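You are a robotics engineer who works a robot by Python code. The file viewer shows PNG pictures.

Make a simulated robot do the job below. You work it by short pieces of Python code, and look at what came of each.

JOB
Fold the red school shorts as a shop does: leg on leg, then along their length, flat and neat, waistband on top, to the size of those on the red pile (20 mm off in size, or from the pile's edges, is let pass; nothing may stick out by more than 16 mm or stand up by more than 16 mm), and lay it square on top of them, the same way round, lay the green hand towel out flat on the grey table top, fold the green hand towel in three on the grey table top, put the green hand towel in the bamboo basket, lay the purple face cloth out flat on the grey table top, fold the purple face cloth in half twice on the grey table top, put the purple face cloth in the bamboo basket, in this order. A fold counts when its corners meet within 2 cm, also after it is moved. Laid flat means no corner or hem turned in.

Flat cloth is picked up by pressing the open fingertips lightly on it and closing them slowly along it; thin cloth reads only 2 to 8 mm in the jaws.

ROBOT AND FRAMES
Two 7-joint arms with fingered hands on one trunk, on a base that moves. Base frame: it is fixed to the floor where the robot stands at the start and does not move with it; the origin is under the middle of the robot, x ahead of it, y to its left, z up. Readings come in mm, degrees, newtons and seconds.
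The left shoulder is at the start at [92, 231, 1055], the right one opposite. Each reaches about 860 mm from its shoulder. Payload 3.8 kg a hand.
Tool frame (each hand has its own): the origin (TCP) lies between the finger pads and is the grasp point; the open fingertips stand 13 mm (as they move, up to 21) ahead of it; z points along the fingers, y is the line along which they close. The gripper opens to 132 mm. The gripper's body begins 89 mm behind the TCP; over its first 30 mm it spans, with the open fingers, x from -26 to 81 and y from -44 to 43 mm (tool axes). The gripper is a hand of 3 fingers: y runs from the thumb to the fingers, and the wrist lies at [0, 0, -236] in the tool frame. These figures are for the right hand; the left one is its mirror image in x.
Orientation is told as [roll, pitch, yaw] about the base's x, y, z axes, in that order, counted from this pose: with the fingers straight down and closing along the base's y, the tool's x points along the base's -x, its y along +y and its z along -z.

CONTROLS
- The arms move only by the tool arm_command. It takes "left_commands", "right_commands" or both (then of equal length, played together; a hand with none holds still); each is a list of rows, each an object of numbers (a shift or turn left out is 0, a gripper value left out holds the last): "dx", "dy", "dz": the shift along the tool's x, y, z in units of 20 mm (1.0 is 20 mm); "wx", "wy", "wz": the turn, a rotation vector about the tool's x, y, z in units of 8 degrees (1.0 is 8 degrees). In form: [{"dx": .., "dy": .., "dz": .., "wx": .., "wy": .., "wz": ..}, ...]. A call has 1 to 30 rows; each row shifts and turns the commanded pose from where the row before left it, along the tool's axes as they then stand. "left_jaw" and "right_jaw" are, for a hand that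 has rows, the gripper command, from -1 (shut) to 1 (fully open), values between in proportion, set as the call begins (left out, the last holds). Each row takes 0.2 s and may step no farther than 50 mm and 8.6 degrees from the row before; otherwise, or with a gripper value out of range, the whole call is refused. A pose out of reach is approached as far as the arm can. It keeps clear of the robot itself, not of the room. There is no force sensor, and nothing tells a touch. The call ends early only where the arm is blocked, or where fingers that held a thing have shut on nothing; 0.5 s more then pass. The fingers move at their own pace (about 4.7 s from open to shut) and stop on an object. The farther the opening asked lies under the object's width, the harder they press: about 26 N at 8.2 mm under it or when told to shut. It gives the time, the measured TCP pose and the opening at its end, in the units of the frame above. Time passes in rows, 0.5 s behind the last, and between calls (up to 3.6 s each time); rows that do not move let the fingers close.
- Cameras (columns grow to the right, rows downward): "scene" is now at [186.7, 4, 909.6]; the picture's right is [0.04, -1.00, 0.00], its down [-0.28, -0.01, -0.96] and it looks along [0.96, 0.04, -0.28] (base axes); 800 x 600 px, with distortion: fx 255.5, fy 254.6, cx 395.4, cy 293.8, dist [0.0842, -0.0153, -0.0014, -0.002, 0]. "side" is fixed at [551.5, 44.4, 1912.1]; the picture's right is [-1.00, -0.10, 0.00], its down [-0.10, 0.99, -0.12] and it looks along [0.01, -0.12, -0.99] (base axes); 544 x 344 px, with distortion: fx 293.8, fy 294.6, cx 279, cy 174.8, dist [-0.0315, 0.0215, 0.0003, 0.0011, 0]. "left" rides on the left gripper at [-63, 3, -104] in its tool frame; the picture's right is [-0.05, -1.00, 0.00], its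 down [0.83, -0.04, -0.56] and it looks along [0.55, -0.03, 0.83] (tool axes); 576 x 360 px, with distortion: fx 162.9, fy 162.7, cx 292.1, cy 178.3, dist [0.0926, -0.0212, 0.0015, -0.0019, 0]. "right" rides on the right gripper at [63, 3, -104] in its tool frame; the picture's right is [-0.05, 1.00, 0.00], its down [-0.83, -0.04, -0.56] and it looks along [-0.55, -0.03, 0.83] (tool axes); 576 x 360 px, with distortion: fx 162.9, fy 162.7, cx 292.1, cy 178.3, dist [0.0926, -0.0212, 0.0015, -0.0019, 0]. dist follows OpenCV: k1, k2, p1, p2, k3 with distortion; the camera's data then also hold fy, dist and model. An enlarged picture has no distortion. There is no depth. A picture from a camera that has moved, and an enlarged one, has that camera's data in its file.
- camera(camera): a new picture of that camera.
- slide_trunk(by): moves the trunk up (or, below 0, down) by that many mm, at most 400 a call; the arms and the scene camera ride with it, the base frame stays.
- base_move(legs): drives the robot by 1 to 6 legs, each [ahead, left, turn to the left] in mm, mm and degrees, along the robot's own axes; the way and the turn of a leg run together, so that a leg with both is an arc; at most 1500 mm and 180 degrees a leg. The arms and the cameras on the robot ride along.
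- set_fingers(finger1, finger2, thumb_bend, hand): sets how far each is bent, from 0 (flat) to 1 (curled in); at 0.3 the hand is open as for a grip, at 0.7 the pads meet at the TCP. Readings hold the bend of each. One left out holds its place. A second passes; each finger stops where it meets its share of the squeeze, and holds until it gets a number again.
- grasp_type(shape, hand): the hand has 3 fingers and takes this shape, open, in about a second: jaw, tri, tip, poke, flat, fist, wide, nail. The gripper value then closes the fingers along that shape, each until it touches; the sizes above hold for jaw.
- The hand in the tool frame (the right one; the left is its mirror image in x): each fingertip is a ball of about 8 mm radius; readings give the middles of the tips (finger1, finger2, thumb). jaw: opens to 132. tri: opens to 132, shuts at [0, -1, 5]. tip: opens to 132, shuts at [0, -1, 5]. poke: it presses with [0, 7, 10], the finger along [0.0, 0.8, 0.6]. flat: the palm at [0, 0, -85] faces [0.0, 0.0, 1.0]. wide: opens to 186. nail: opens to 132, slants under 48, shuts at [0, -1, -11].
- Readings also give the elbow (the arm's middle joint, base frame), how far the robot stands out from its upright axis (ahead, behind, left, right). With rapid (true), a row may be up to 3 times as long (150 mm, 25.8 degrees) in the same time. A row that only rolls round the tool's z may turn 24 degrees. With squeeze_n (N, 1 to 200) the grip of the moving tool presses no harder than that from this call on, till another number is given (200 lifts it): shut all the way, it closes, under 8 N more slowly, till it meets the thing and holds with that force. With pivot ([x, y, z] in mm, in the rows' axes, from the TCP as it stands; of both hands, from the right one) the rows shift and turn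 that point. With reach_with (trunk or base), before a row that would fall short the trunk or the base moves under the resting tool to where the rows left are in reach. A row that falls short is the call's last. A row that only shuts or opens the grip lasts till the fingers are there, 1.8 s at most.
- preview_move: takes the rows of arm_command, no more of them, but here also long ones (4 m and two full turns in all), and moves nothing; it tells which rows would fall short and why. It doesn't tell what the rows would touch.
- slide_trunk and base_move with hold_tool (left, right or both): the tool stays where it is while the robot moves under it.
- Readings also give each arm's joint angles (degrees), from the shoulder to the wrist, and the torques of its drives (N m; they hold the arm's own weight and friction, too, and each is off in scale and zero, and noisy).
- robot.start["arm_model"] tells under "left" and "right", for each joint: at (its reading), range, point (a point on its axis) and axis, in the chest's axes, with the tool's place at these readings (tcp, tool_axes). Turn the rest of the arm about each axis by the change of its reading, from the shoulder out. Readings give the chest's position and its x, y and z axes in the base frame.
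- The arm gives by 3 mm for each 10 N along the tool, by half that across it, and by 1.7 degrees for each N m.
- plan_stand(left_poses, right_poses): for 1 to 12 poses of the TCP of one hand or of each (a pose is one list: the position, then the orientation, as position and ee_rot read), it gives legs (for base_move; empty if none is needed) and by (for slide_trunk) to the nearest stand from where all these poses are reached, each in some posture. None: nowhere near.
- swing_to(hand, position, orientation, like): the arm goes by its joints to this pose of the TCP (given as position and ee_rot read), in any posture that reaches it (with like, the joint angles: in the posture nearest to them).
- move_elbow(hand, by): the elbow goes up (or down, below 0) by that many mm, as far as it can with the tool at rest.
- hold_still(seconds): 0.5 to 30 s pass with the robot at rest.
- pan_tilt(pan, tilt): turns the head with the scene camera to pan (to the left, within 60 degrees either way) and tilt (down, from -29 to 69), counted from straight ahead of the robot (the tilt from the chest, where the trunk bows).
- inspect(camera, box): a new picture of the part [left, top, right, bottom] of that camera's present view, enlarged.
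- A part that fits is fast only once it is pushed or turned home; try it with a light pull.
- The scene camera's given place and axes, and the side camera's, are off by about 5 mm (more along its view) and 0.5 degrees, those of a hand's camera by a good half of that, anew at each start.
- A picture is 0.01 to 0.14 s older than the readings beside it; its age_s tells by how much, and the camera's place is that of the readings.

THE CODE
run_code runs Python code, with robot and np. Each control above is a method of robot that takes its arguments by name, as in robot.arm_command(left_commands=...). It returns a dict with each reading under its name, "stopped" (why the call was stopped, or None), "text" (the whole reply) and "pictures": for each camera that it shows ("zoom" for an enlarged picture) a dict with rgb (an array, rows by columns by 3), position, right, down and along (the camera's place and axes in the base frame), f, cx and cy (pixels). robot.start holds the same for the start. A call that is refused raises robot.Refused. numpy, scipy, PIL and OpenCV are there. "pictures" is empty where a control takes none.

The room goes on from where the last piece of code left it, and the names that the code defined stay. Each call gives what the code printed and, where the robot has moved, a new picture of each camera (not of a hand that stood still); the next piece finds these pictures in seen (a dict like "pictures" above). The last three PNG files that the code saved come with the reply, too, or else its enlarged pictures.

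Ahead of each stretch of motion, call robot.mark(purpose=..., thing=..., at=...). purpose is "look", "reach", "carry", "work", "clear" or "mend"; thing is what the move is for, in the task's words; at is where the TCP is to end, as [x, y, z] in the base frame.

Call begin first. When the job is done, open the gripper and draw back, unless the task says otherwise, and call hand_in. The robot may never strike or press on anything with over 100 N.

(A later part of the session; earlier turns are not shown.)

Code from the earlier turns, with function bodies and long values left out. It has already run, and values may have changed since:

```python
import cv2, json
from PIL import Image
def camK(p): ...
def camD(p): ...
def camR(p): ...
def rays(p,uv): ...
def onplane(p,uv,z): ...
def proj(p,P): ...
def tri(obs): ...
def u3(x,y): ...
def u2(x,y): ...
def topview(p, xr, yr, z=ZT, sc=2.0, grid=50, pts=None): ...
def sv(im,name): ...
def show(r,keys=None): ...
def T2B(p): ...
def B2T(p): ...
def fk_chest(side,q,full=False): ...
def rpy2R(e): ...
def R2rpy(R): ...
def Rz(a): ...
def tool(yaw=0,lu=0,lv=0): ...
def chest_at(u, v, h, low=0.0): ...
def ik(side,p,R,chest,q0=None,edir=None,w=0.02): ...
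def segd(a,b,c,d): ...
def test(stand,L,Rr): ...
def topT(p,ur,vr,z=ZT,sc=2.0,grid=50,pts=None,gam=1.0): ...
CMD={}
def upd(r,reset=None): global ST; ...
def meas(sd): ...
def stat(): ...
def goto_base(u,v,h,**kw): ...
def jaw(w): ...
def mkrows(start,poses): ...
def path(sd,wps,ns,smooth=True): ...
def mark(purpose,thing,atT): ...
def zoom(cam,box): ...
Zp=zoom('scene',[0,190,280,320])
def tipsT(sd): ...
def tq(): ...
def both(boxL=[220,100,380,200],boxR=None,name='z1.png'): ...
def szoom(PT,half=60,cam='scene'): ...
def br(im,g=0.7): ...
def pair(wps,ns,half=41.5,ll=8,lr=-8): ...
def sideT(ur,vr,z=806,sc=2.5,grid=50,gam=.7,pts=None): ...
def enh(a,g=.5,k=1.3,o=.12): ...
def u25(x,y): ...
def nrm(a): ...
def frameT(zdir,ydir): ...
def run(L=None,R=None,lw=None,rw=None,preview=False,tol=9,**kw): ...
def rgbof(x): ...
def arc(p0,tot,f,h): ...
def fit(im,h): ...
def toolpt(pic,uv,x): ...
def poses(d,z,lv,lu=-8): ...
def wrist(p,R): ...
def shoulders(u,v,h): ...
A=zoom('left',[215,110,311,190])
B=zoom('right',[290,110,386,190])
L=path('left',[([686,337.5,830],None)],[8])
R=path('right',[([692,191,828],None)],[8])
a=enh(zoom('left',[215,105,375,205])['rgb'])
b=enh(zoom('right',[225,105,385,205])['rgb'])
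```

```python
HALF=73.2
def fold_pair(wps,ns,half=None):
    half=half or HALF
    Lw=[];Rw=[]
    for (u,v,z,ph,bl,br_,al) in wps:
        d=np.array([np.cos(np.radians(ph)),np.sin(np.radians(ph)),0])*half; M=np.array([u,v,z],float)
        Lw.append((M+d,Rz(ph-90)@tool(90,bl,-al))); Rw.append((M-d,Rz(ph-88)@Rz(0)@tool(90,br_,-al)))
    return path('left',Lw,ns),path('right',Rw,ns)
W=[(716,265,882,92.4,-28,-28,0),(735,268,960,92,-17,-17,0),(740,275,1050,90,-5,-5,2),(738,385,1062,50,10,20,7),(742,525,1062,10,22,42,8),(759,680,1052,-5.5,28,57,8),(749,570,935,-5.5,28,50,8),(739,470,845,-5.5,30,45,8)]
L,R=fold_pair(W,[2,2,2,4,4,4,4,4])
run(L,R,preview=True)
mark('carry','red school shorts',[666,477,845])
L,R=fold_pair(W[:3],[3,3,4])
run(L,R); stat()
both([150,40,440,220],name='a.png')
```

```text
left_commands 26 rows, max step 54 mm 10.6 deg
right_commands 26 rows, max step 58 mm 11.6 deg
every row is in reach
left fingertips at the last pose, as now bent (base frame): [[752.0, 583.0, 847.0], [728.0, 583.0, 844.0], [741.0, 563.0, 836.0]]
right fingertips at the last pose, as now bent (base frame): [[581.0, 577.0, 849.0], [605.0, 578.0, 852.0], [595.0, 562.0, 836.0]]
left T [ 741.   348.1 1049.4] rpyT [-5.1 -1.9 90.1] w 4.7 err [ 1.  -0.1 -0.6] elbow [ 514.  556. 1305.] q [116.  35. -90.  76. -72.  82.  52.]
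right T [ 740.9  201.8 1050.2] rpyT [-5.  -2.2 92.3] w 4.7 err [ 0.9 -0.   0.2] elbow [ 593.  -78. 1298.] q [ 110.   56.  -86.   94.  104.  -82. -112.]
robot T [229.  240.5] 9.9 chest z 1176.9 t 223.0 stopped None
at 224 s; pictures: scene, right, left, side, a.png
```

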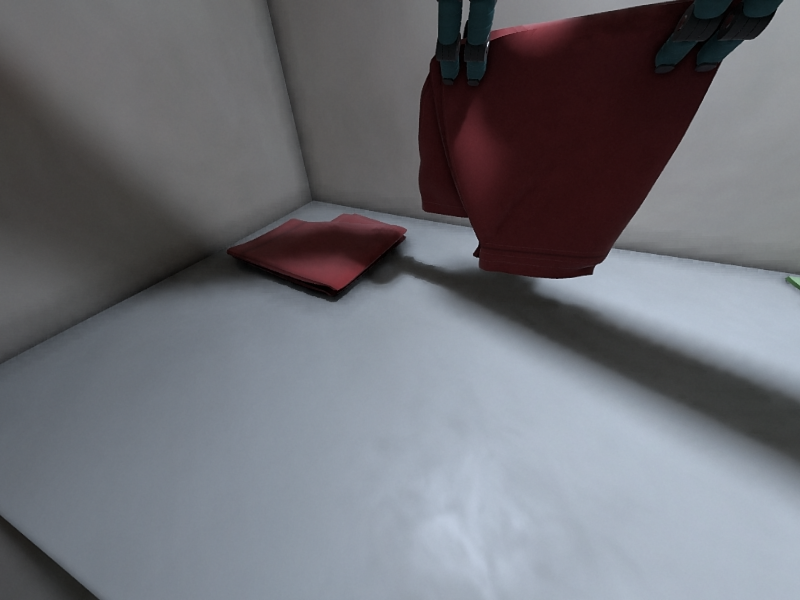

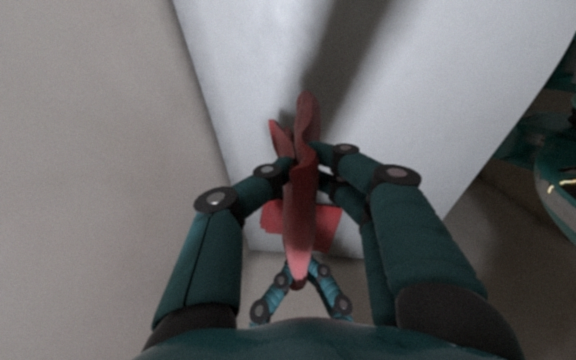

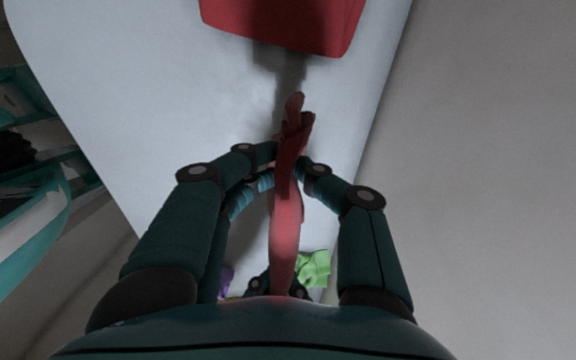

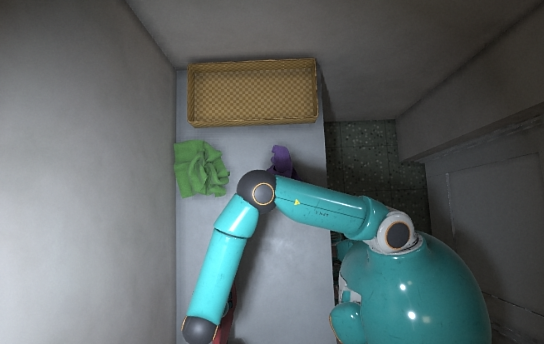

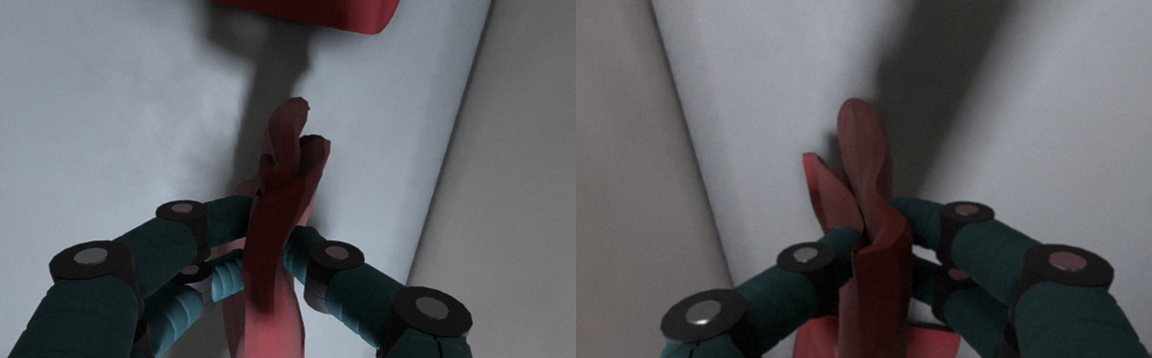

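```python
def planeview(p,O,ex,ey,xr,yr,sc=3,grid=25,gam=.6):
    """rectify picture p on the T-frame plane O+x*ex+y*ey; picture right=+x, up=+y"""
    xs=np.arange(xr[0],xr[1],1/sc); ys=np.arange(yr[1],yr[0],-1/sc)
    X,Y=np.meshgrid(xs,ys); P=np.array(O,float)+X[...,None]*np.array(ex,float)+Y[...,None]*np.array(ey,float)
    uv=proj(p,T2B(P.reshape(-1,3))).reshape(*X.shape,2).astype(np.float32)
    im=cv2.remap(p['rgb'],uv[...,0],uv[...,1],cv2.INTER_CUBIC); im=(255*(im/255)**gam).astype(np.uint8).copy()
    for x in np.arange(np.ceil(xr[0]/grid)*grid,xr[1],grid):
        c=int((x-xr[0])*sc); im[:,c]=(200,200,0); cv2.putText(im,'%d'%x,(c+2,12),0,.4,(255,255,0))
    for y in np.arange(np.ceil(yr[0]/grid)*grid,yr[1],grid):
        c=min(int((yr[1]-y)*sc),len(im)-1); im[c]=(200,200,0); cv2.putText(im,'%d'%y,(2,c-2),0,.4,(255,255,0))
    return im
zh=zoom('scene',[390,0,790,300])
sv(planeview(zh,[735,0,0],[0,-1,0],[0,0,1],(-430,-140),(810,1090)),'a.png')
Zp3=zoom('scene',[215,180,425,320]); sv(enh(Zp3['rgb']),'b.png')
Zl3=zoom('left',[180,0,390,90]); sv(enh(Zl3['rgb']),'c.png')
```

```text
at 230 s; pictures: a.png, b.png, c.png
```

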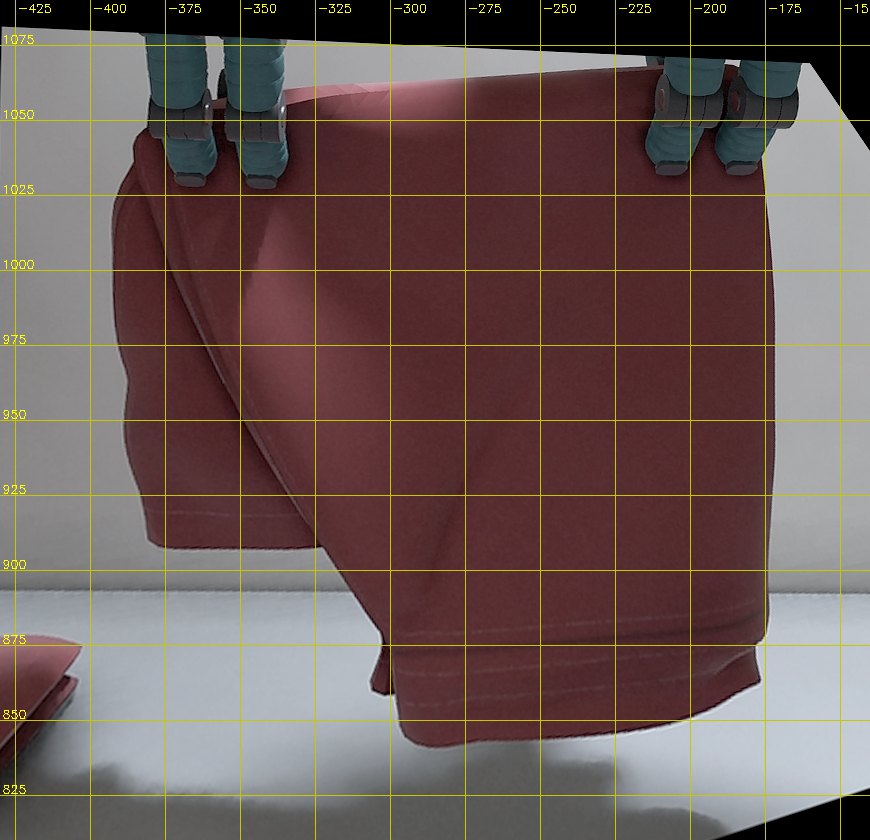

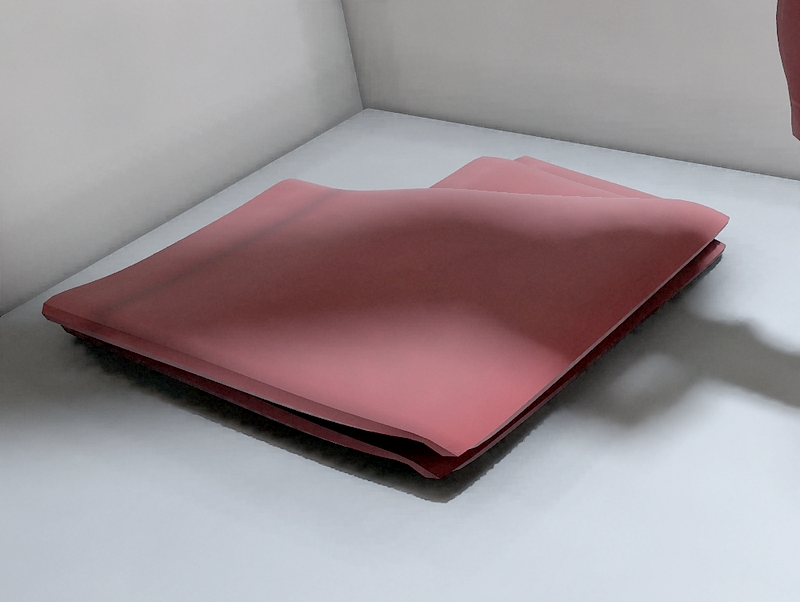

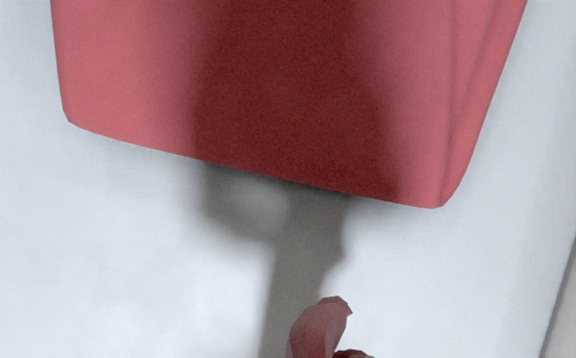

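```python
print('scene', B2T(onplane(Zp3,np.array([[455,457],[730,220],[42,312],[283,181],[482,157]],float),820)).round(0))
for zz in (818,824): print('left',zz,B2T(onplane(Zl3,np.array([[66,122],[440,208]],float),zz)).round(0))
print(tri([(Zp3,(455,457)),(Zl3,(66,122))]),tri([(Zp3,(730,220)),(Zl3,(440,208))]))
print('Zp', B2T(tri([(Zp3,(455,457)),(Zp,(470,408))])[0]),B2T(tri([(Zp3,(730,220)),(Zp,(750,195))])[0]),B2T(tri([(Zp3,(42,312)),(Zp,(35,365))])[0]))
```

```text
scene [[634. 465. 820.]
 [839. 438. 820.]
 [652. 675. 820.]
 [795. 667. 820.]
 [860. 588. 820.]]
left 818 [[630. 460. 818.]
 [840. 435. 818.]]
left 824 [[632. 459. 824.]
 [838. 434. 824.]]
(array([560.8, 543.5, 823.7]), [1.5, 1.5]) (array([769.8, 548.8, 820.7]), [1.9, 1.9])
Zp [631.7 461.8 824. ] [833.7 436.3 823.6] [646.6 664.8 826.2]
at 230 s; pictures: none, as the robot has not moved
```

```python
mark('carry','red school shorts',[659,480,848])
W2=[(738,330,1060,70,3,8,3),(738,420,1064,40,13,26,5),(744,540,1064,8,22,44,5),(753,684,1052,-7.5,28,57,5)]
L,R=fold_pair(W2,[4,4,5,6])
run(L,R); stat()
both([150,40,440,220],name='a.png')
sv(br(zoom('scene',[150,20,450,320])['rgb']),'b.png')
```

```text
Traceback (most recent call last):
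  File "code99", line 4, in <module>
    run(L,R); stat()
    ~~~^^^^^
  File "code58", line 10, in run
    r=_run(L,R,lw,rw,**kw)
  File "code12", line 67, in run
    r=robot.arm_command(**a,**kw); upd(r)
Refused: row 5 steps farther than a row can; nothing moved
at 231 s; pictures: scene, side
```

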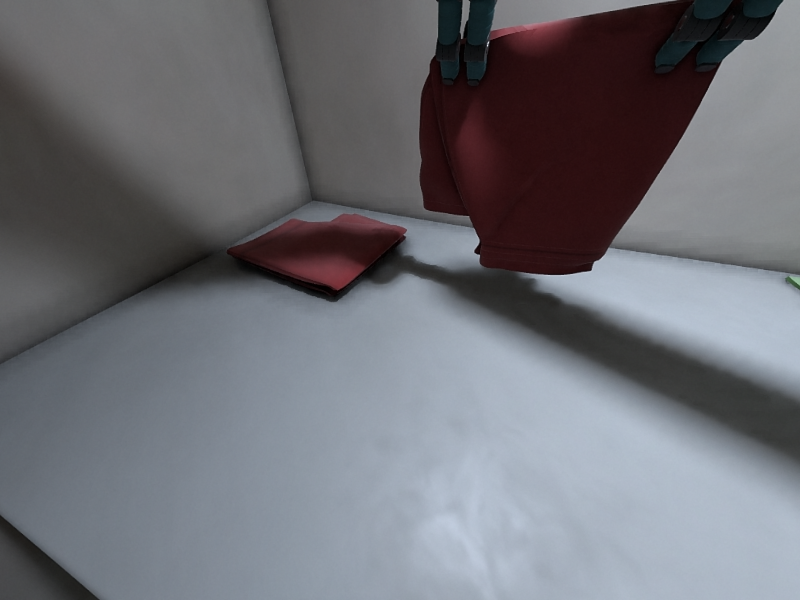

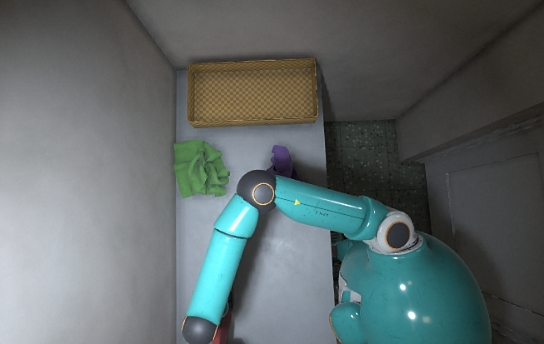

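```python
stat()
assert all(np.linalg.norm(CMD[s][0]-meas(s)[0])<4 for s in('left','right'))
L,R=fold_pair(W2,[5,5,6,7])
run(L,R); stat()
both([150,40,440,220],name='a.png')
sv(br(zoom('scene',[150,20,450,320])['rgb']),'b.png')
```

```text
left T [ 741.   348.1 1049.4] rpyT [-5.1 -1.9 90.1] w 4.7 err [ 1.  -0.1 -0.6] elbow [ 514.  556. 1305.] q [116.  35. -90.  76. -72.  82.  52.]
right T [ 740.9  201.8 1050.2] rpyT [-5.  -2.2 92.3] w 4.7 err [ 0.9 -0.   0.2] elbow [ 593.  -78. 1298.] q [ 110.   56.  -86.   94.  104.  -82. -112.]
robot T [229.  240.5] 9.9 chest z 1176.9 t 223.0 stopped None
left T [ 826.4  675.1 1052.2] rpyT [28.3 -5.  -8.7] w 4.3 err [0.8 0.6 0.2] elbow [ 497.  622. 1276.] q [ 110.   46. -100.   52.  -93.   84.  -79.]
right T [ 681.   692.7 1052.4] rpyT [57.2 -4.2 -7.7] w 4.6 err [ 0.6 -0.9  0.4] elbow [ 552.  217. 1225.] q [113.  -1. -92.  46. 117. -22. -12.]
robot T [229.  240.5] 9.9 chest z 1176.7 t 240.9 stopped None
at 242 s; pictures: scene, right, left, side, a.png, b.png
```

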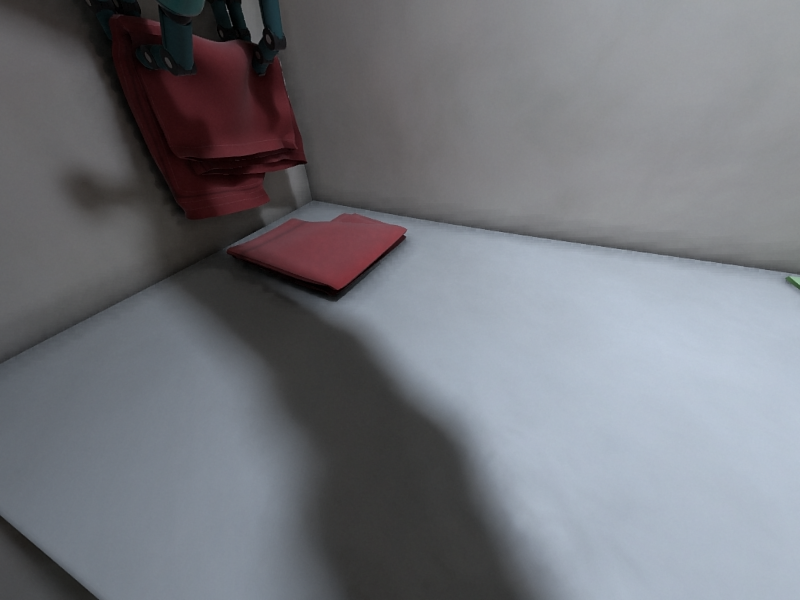

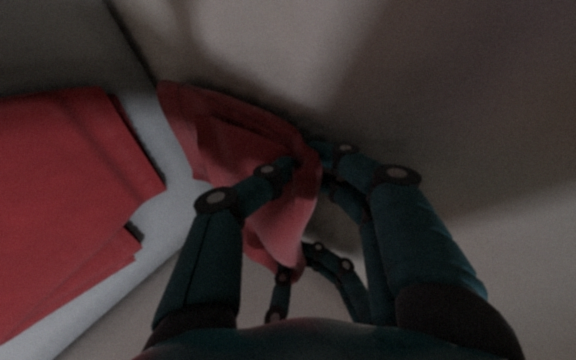

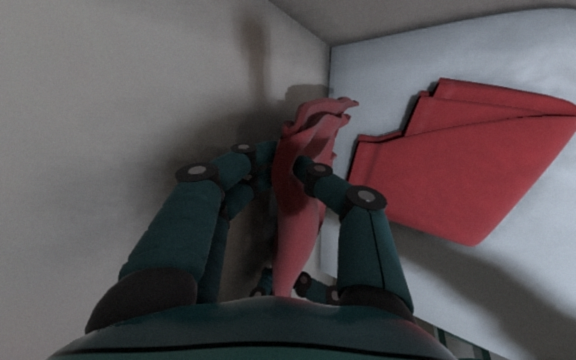

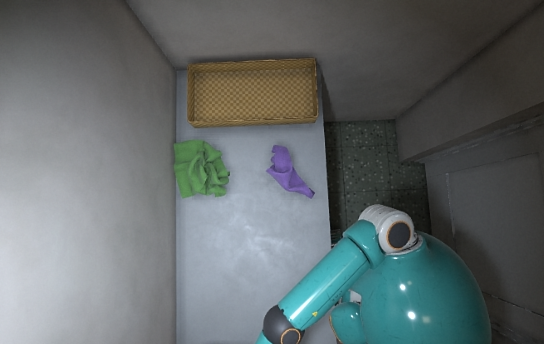

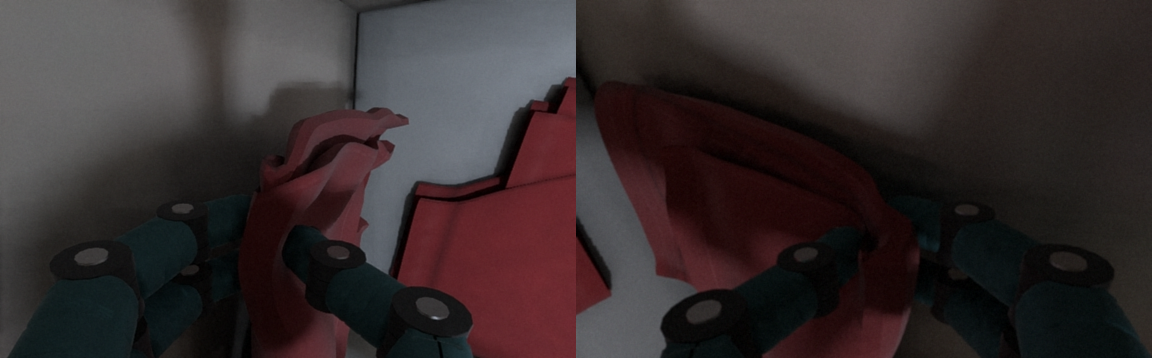

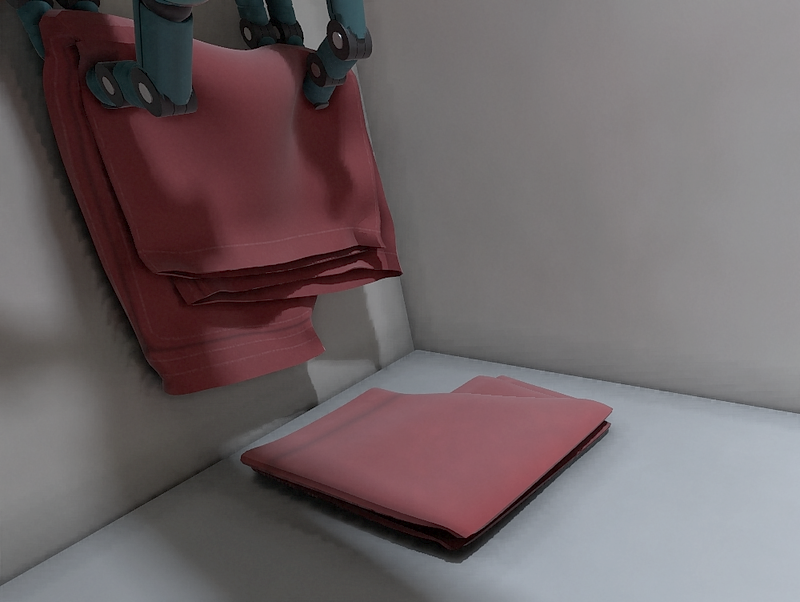

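```python
W3=[(750,657,1019,-7.5,28,55,5),(745,603,968,-7.5,28,52,5),(739,537,906,-7.5,30,48,5),(735,496,870,-7.5,32,45,5)]
L,R=fold_pair(W3,[3,4,5,4])
run(L,R); stat()
both([150,40,440,220],name='a.png')
sv(br(zoom('scene',[205,160,445,340])['rgb']),'b.png')
```

```text
left T [808.1 487.1 869.9] rpyT [32.2 -4.8 -8.7] w 4.3 err [ 0.5  0.6 -0.1] elbow [ 541.  515. 1185.] q [ 100.   21. -106.   55.  -99.   80.  -49.]
right T [663.  504.3 870.8] rpyT [45.2 -4.3 -7.3] w 4.6 err [ 0.6 -1.2  0.8] elbow [ 560.  186. 1284.] q [ 124.    6. -138.   87.  126.   16.    5.]
robot T [229.  240.5] 9.9 chest z 1177.0 t 246.1 stopped None
at 246 s; pictures: scene, right, left, side, a.png, b.png
```

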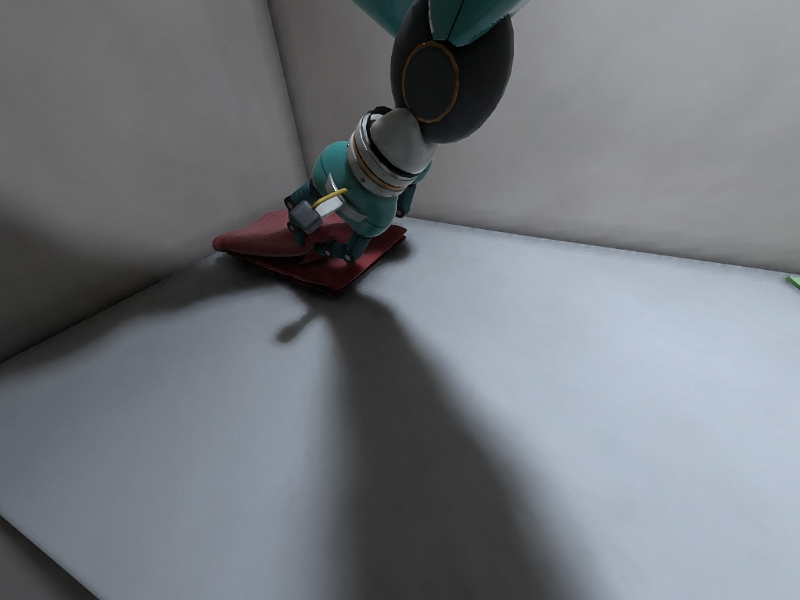

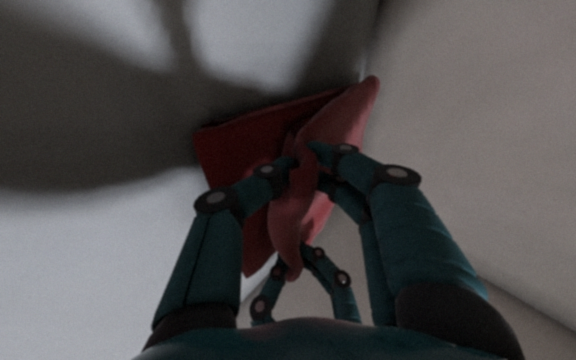

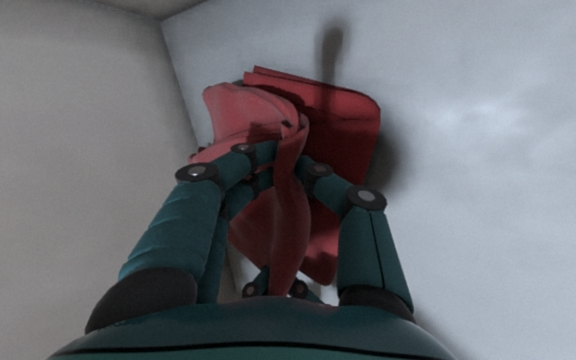

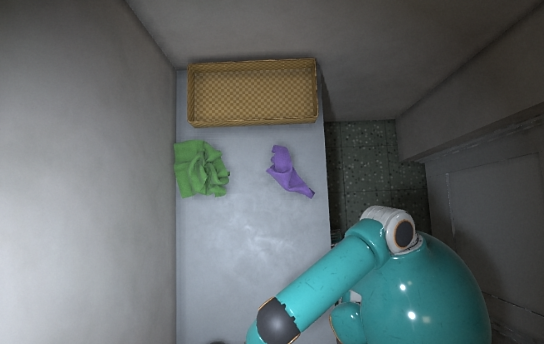

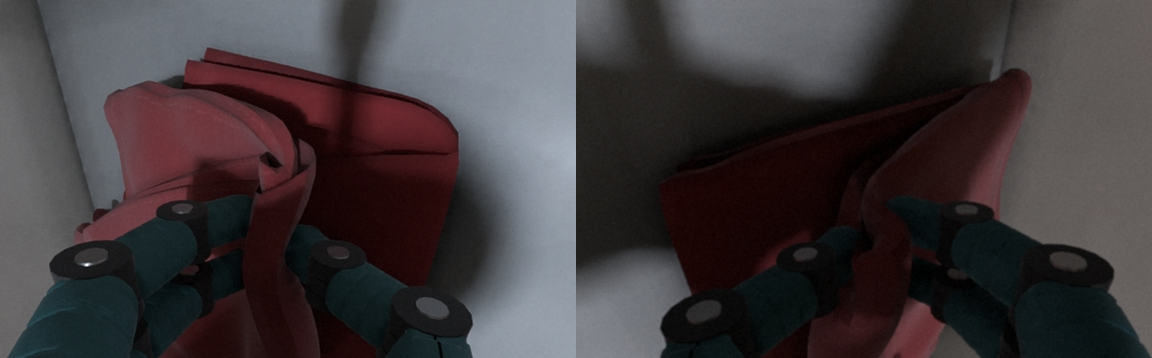

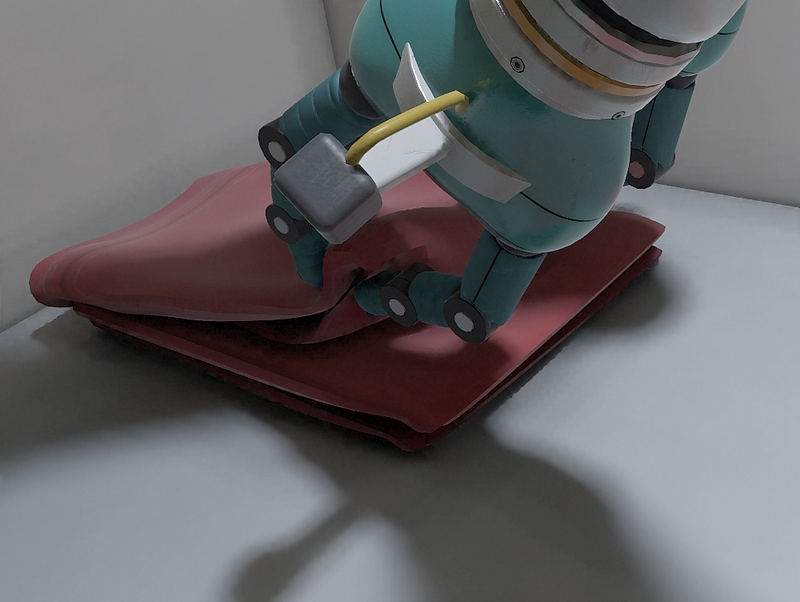

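```python
S_=zoom('scene',[205,160,445,340]); Rz_=zoom('right',[150,40,440,220]); Lz_=zoom('left',[150,40,440,220])
def T3(*o):
    X,e=tri(list(o)); return B2T(X).round(0),e
print('waist near',T3((S_,(32,285)),(Rz_,(452,72))))
print('pile fold near',T3((S_,(430,433)),(Rz_,(84,184))))
print('pile fold far',T3((S_,(665,228)),(Lz_,(459,133))))
a=topT(Lz_,(740,920),(400,720),z=828,sc=3,grid=20,gam=.6); b=topT(Rz_,(590,740),(400,720),z=830,sc=3,grid=20,gam=.6)
sv(np.vstack([a,b]),'a.png')
```

```text
waist near (array([638., 672., 847.]), [5.1, 5.1])
pile fold near (array([634., 466., 819.]), [1.4, 1.4])
pile fold far (array([848., 442., 816.]), [0.4, 0.4])
at 246 s; pictures: a.png
```

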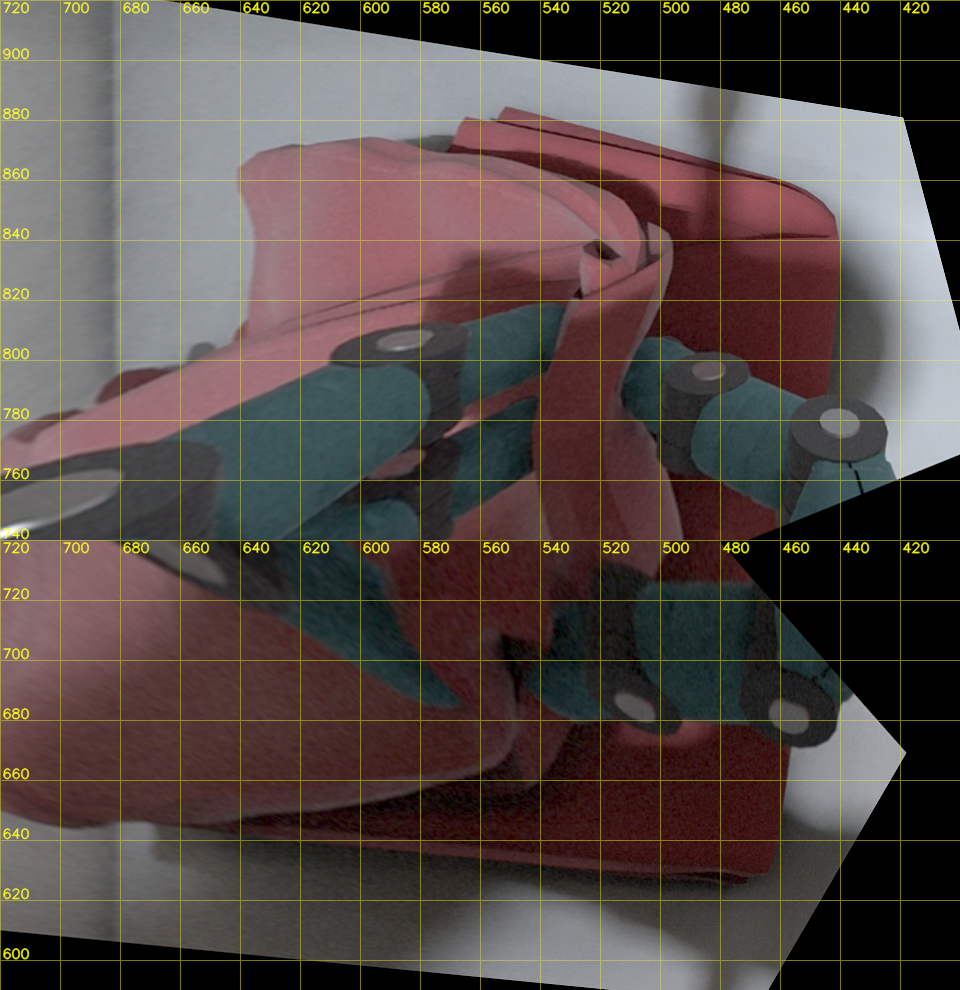

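```python
W4=[(731,480,856,-8,36,45,5),(728,469,847,-8,40,45,4)]
L,R=fold_pair(W4,[3,3])
run(L,R); stat()
S_=zoom('scene',[205,160,445,340]); Rz_=zoom('right',[150,40,440,220]); Lz_=zoom('left',[150,40,440,220])
sv(np.hstack([enh(Lz_['rgb']),enh(Rz_['rgb'])]),'a.png'); sv(br(S_['rgb']),'b.png')
sv(enh(zoom('scene',[205,215,285,275])['rgb']),'c.png')
```

```text
left T [801.6 460.3 850.3] rpyT [40.5 -3.9 -9.5] w 4.1 err [1.1 1.5 3.3] elbow [ 540.  461. 1156.] q [  98.   10. -109.   46. -102.   84.  -48.]
right T [655.5 479.3 848. ] rpyT [45.  -3.8 -7.5] w 4.8 err [-0.   0.2  1. ] elbow [ 572.  172. 1272.] q [ 121.    9. -139.   90.  132.   19.   -5.]
robot T [229.  240.6] 9.9 chest z 1178.0 t 248.0 stopped None
at 248 s; pictures: scene, right, left, side, a.png, b.png, c.png
```

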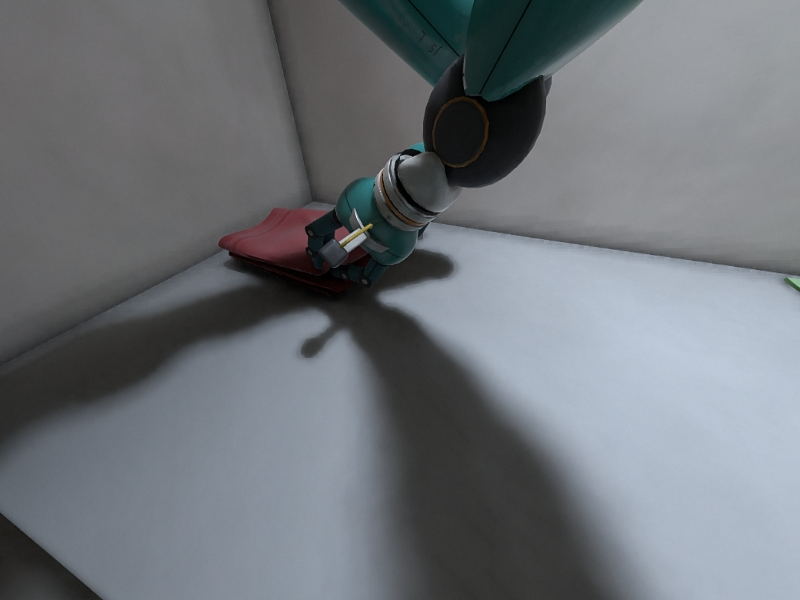

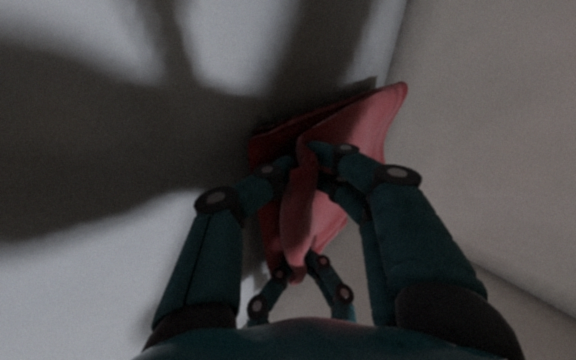

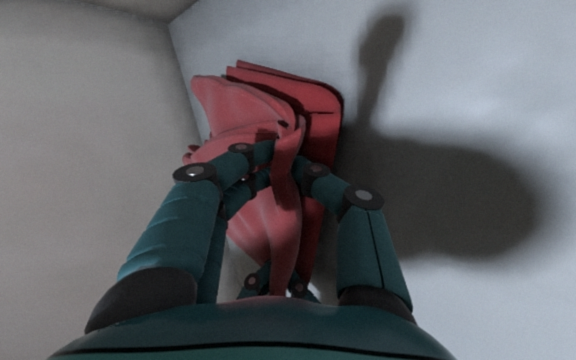

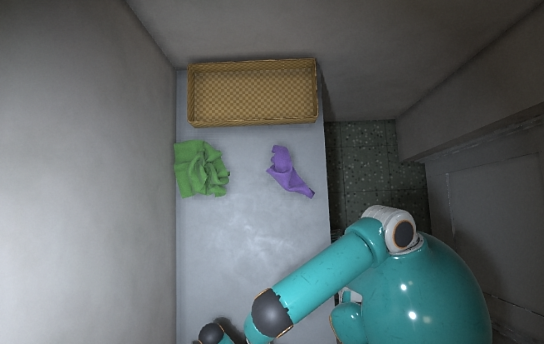

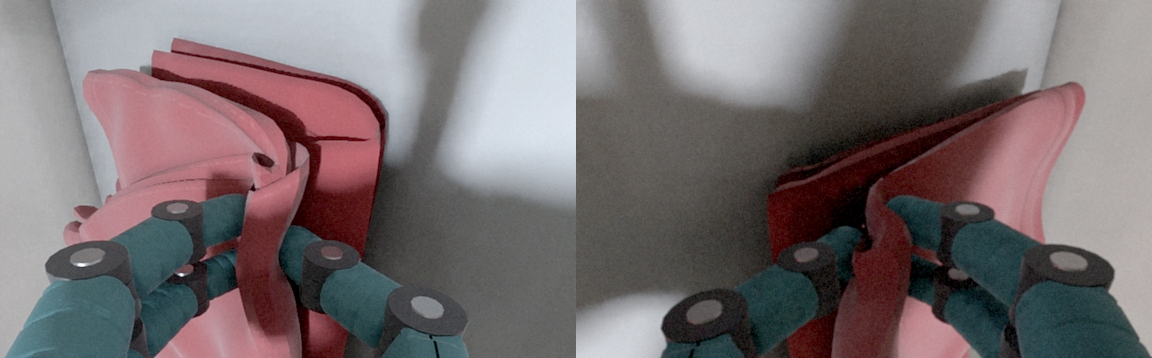

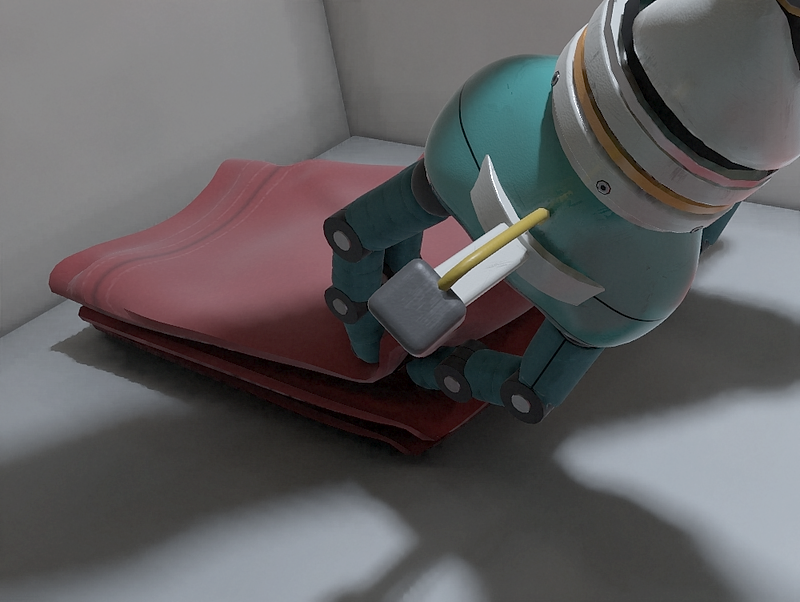

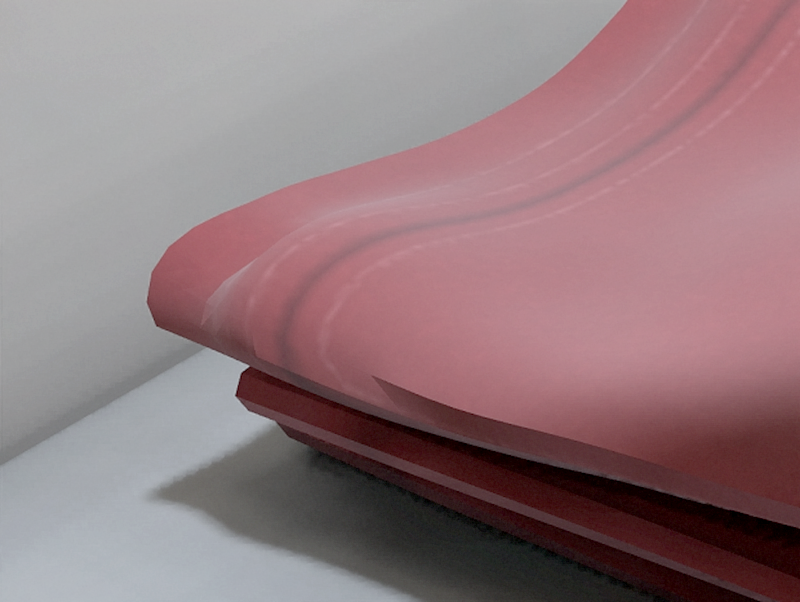

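```python
C_=zoom('scene',[205,215,285,275]); R2=zoom('right',[350,60,446,130]); L2=zoom('left',[170,50,290,190])
sv(enh(R2['rgb']),'a.png'); sv(np.array(Image.fromarray(enh(L2['rgb'])).resize((L2['rgb'].shape[1]*2,L2['rgb'].shape[0]*2),Image.LANCZOS)),'b.png')
print('my waist near',T3((C_,(152,312)),(Rz_,(505,88))))
print('pile waist near',T3((C_,(238,392)),(Rz_,(462,92))))
print('my waist far',T3((S_,(222,162)),(Lz_,(66,232))))
print('my crotch',T3((S_,(372,380)),(Rz_,(296,183))))
print('pile fold near',T3((S_,(432,438)),(Rz_,(196,192))))
for z_ in(830,840): print('my hem far',z_,B2T(onplane(Lz_,np.array([[85,75]],float),z_)).round(0))
print('pile hem',B2T(onplane(Lz_,np.array([[153,52],[173,40]],float),818)).round(0), 'pile fold far',B2T(onplane(Lz_,np.array([[385,130]],float),820)).round(0))
```

```text
my waist near (array([637., 654., 853.]), [5.6, 5.6])
pile waist near (array([644., 659., 830.]), [2.7, 2.7])
my waist far (array([771., 681., 851.]), [2.0, 2.0])
my crotch (array([628., 483., 850.]), [2.9, 2.9])
pile fold near (array([635., 467., 818.]), [2.2, 2.2])
my hem far 830 [[876. 636. 830.]]
my hem far 840 [[873. 612. 840.]]
pile hem [[882. 575. 818.]
 [885. 556. 818.]] pile fold far [[843. 440. 820.]]
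at 248 s; pictures: a.png, b.png
```

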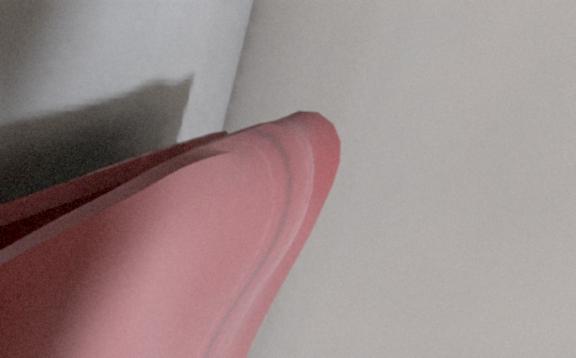

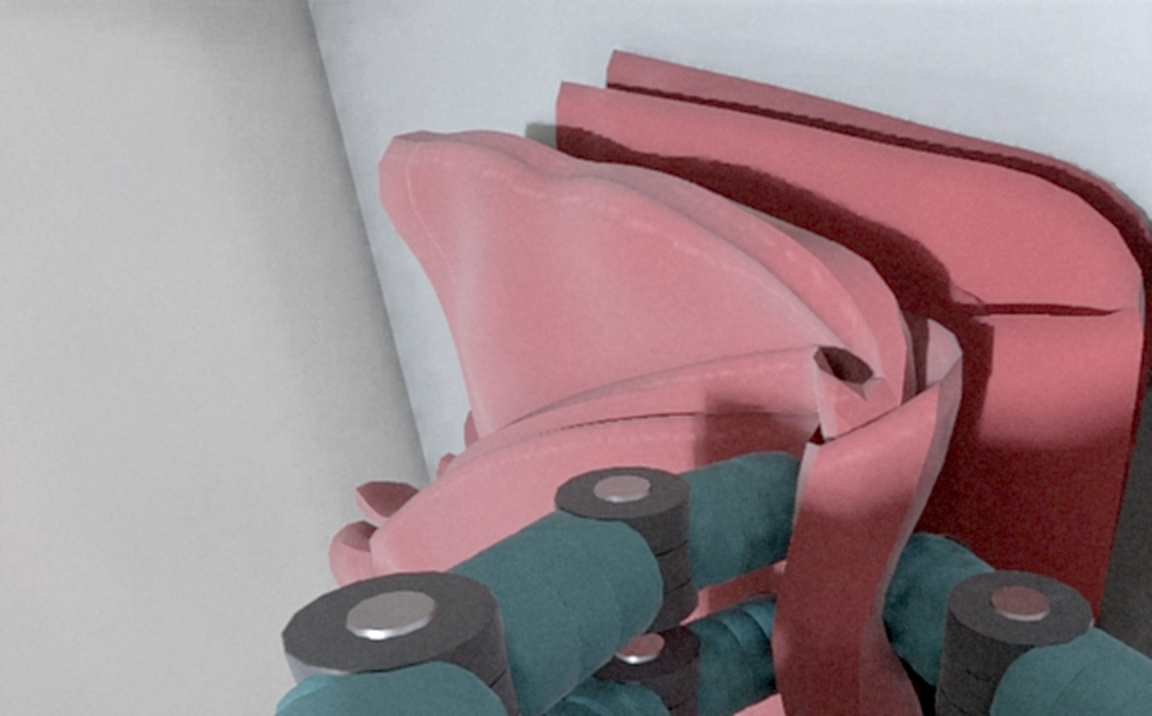

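```python
def OP(p,uv,z): return B2T(onplane(p,np.array(uv,float).reshape(-1,2),z)).round(1)
print('shadow mine scene',OP(C_,[152,497],799.5),'right',OP(R2,[193,73],799.5))
print('shadow pile Zp',OP(Zp,[50,410],799.5), 'pile corner Zp',OP(Zp,[35,365],822))
print('pile corner scene',OP(C_,[238,392],822),'right',OP(R2,[228,133],822))
for z_ in(830,836,842,848): print(z_,'mine scene',OP(C_,[152,312],z_),'right',OP(R2,[335,128],z_),'far scene',OP(S_,[222,162],z_),'far left',OP(Lz_,[66,232],z_))
print(B2T(C_['position']),B2T(R2['position']),B2T(L2['position']))
```

```text
shadow mine scene [[643.5 693.6 799.5]] right [[645.5 717.9 799.5]]
shadow pile Zp [[648.9 684.5 799.5]] pile corner Zp [[652.9 675.6 822. ]]
pile corner scene [[649.6 668.9 822. ]] right [[654.1 694.4 822. ]]
830 mine scene [[654.1 688.2 830. ]] right [[668.3 764.5 830. ]] far scene [[807.5 719.6 830. ]] far left [[750.4 764.1 830. ]]
836 mine scene [[647.3 676.9 836. ]] right [[662.4 741.3 836. ]] far scene [[796.3 707.4 836. ]] far left [[755.9 742.8 836. ]]
842 mine scene [[640.5 665.6 842. ]] right [[656.4 718.1 842. ]] far scene [[785.1 695.3 842. ]] far left [[761.4 721.5 842. ]]
848 mine scene [[633.7 654.4 848. ]] right [[650.5 694.9 848. ]] far scene [[774.  683.1 848. ]] far left [[766.9 700.2 848. ]]
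[ 414.7  291.7 1041. ] [579.2 417.1 919.9] [847.8 387.  936.2]
at 248 s; pictures: none, as the robot has not moved
```

```python
Rl=CMD['left'][1];Rr=CMD['right'][1]
L=path('left',[([800,450,852],None)],[2]); R=path('right',[([655,477,849],None)],[2])
run(L,R)
mark('clear','red school shorts',[650,405,890])
L=path('left',[([800.5,455,858],None),([798,425,858],None),([795,392,895],Rz(-98)@tool(90,22,-4))],[3,3,3])
R=path('right',[([655.5,482,855],None),([652,448,856],None),([648,395,895],Rz(-96)@tool(90,28,-4))],[3,3,3])
run(L,R,lw=21,rw=21); stat()
S_=zoom('scene',[205,170,425,335]); Rz_=zoom('right',[250,40,470,220]); Lz_=zoom('left',[110,40,330,220])
sv(np.hstack([enh(Lz_['rgb']),enh(Rz_['rgb'])]),'a.png'); sv(br(S_['rgb']),'b.png')
```

```text
left T [795.4 391.6 894.9] rpyT [21.9 -3.9 -8.8] w 20.9 err [ 0.4 -0.4 -0.1] elbow [ 542.  486. 1197.] q [102.  17. -98.  53. -92.  82. -50.]
right T [648.  393.3 895.5] rpyT [28.1 -3.9 -6.9] w 21.4 err [ 0.  -1.7  0.5] elbow [ 560.  129. 1352.] q [ 132.   20. -137.  103.  129.   -1.   -2.]
robot T [228.9 240.5] 9.9 chest z 1177.8 t 251.4 stopped None
at 251 s; pictures: scene, right, left, side, a.png, b.png
```

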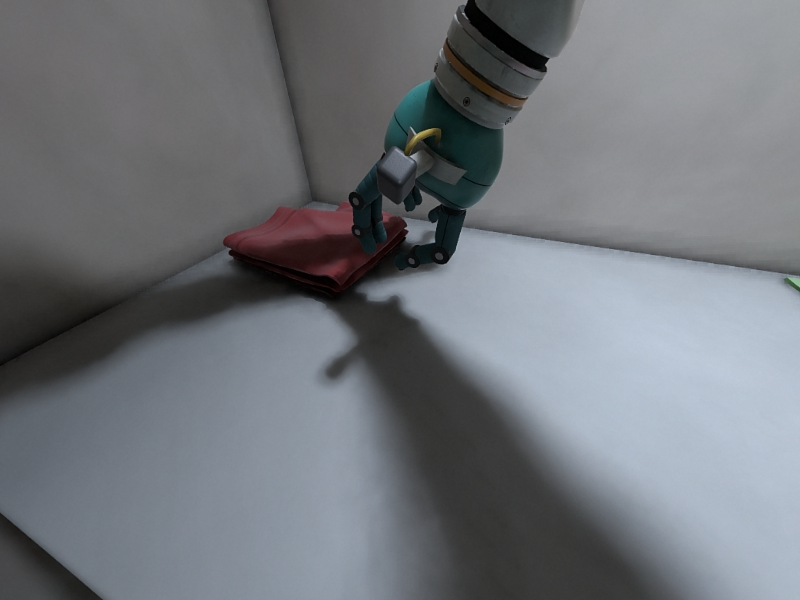

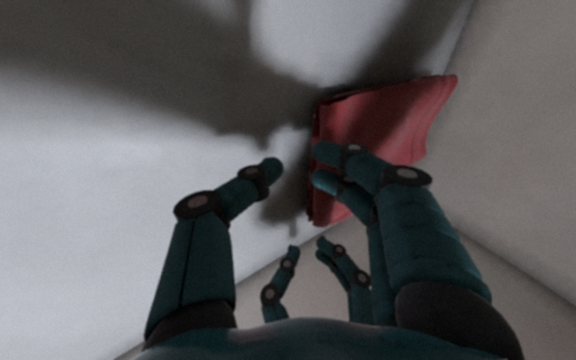

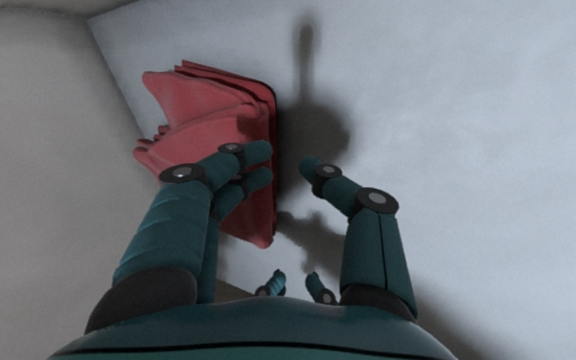

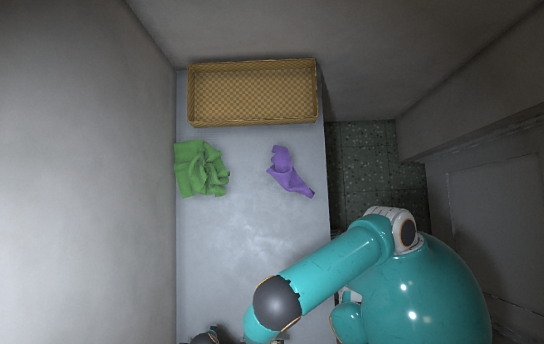

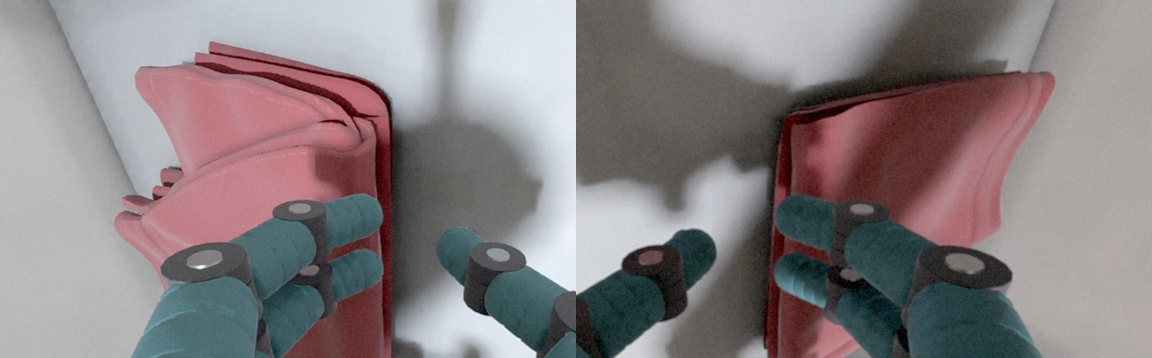

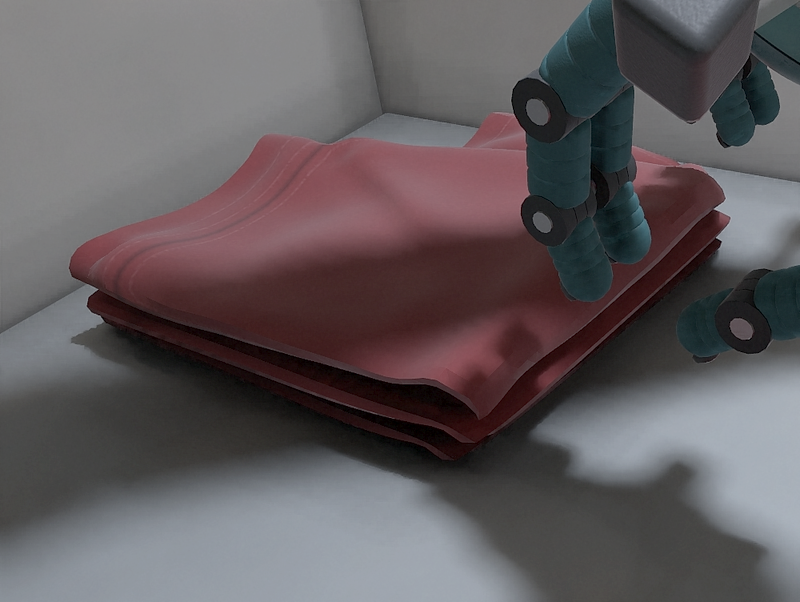

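```python
Sa=zoom('scene',[215,190,315,265]); Sb=zoom('scene',[310,190,420,272]); La=zoom('left',[125,50,285,180]); Ra=zoom('right',[300,60,470,180])
sv(np.hstack([enh(Sa['rgb']),enh(Sb['rgb'])[:Sa['rgb'].shape[0]]]) if Sa['rgb'].shape[0]<=Sb['rgb'].shape[0] else np.hstack([enh(Sa['rgb'])[:Sb['rgb'].shape[0]],enh(Sb['rgb'])]),'a.png')
up=lambda im,k: np.array(Image.fromarray(im).resize((im.shape[1]*k,im.shape[0]*k),Image.LANCZOS))
sv(up(enh(La['rgb']),3),'b.png'); sv(up(enh(Ra['rgb']),2),'c.png'); print(La['rgb'].shape,Ra['rgb'].shape,Sa['rgb'].shape,Sb['rgb'].shape)
```

```text
(358, 576, 3) (358, 576, 3) (602, 800, 3) (602, 800, 3)
at 251 s; pictures: a.png, b.png, c.png
```

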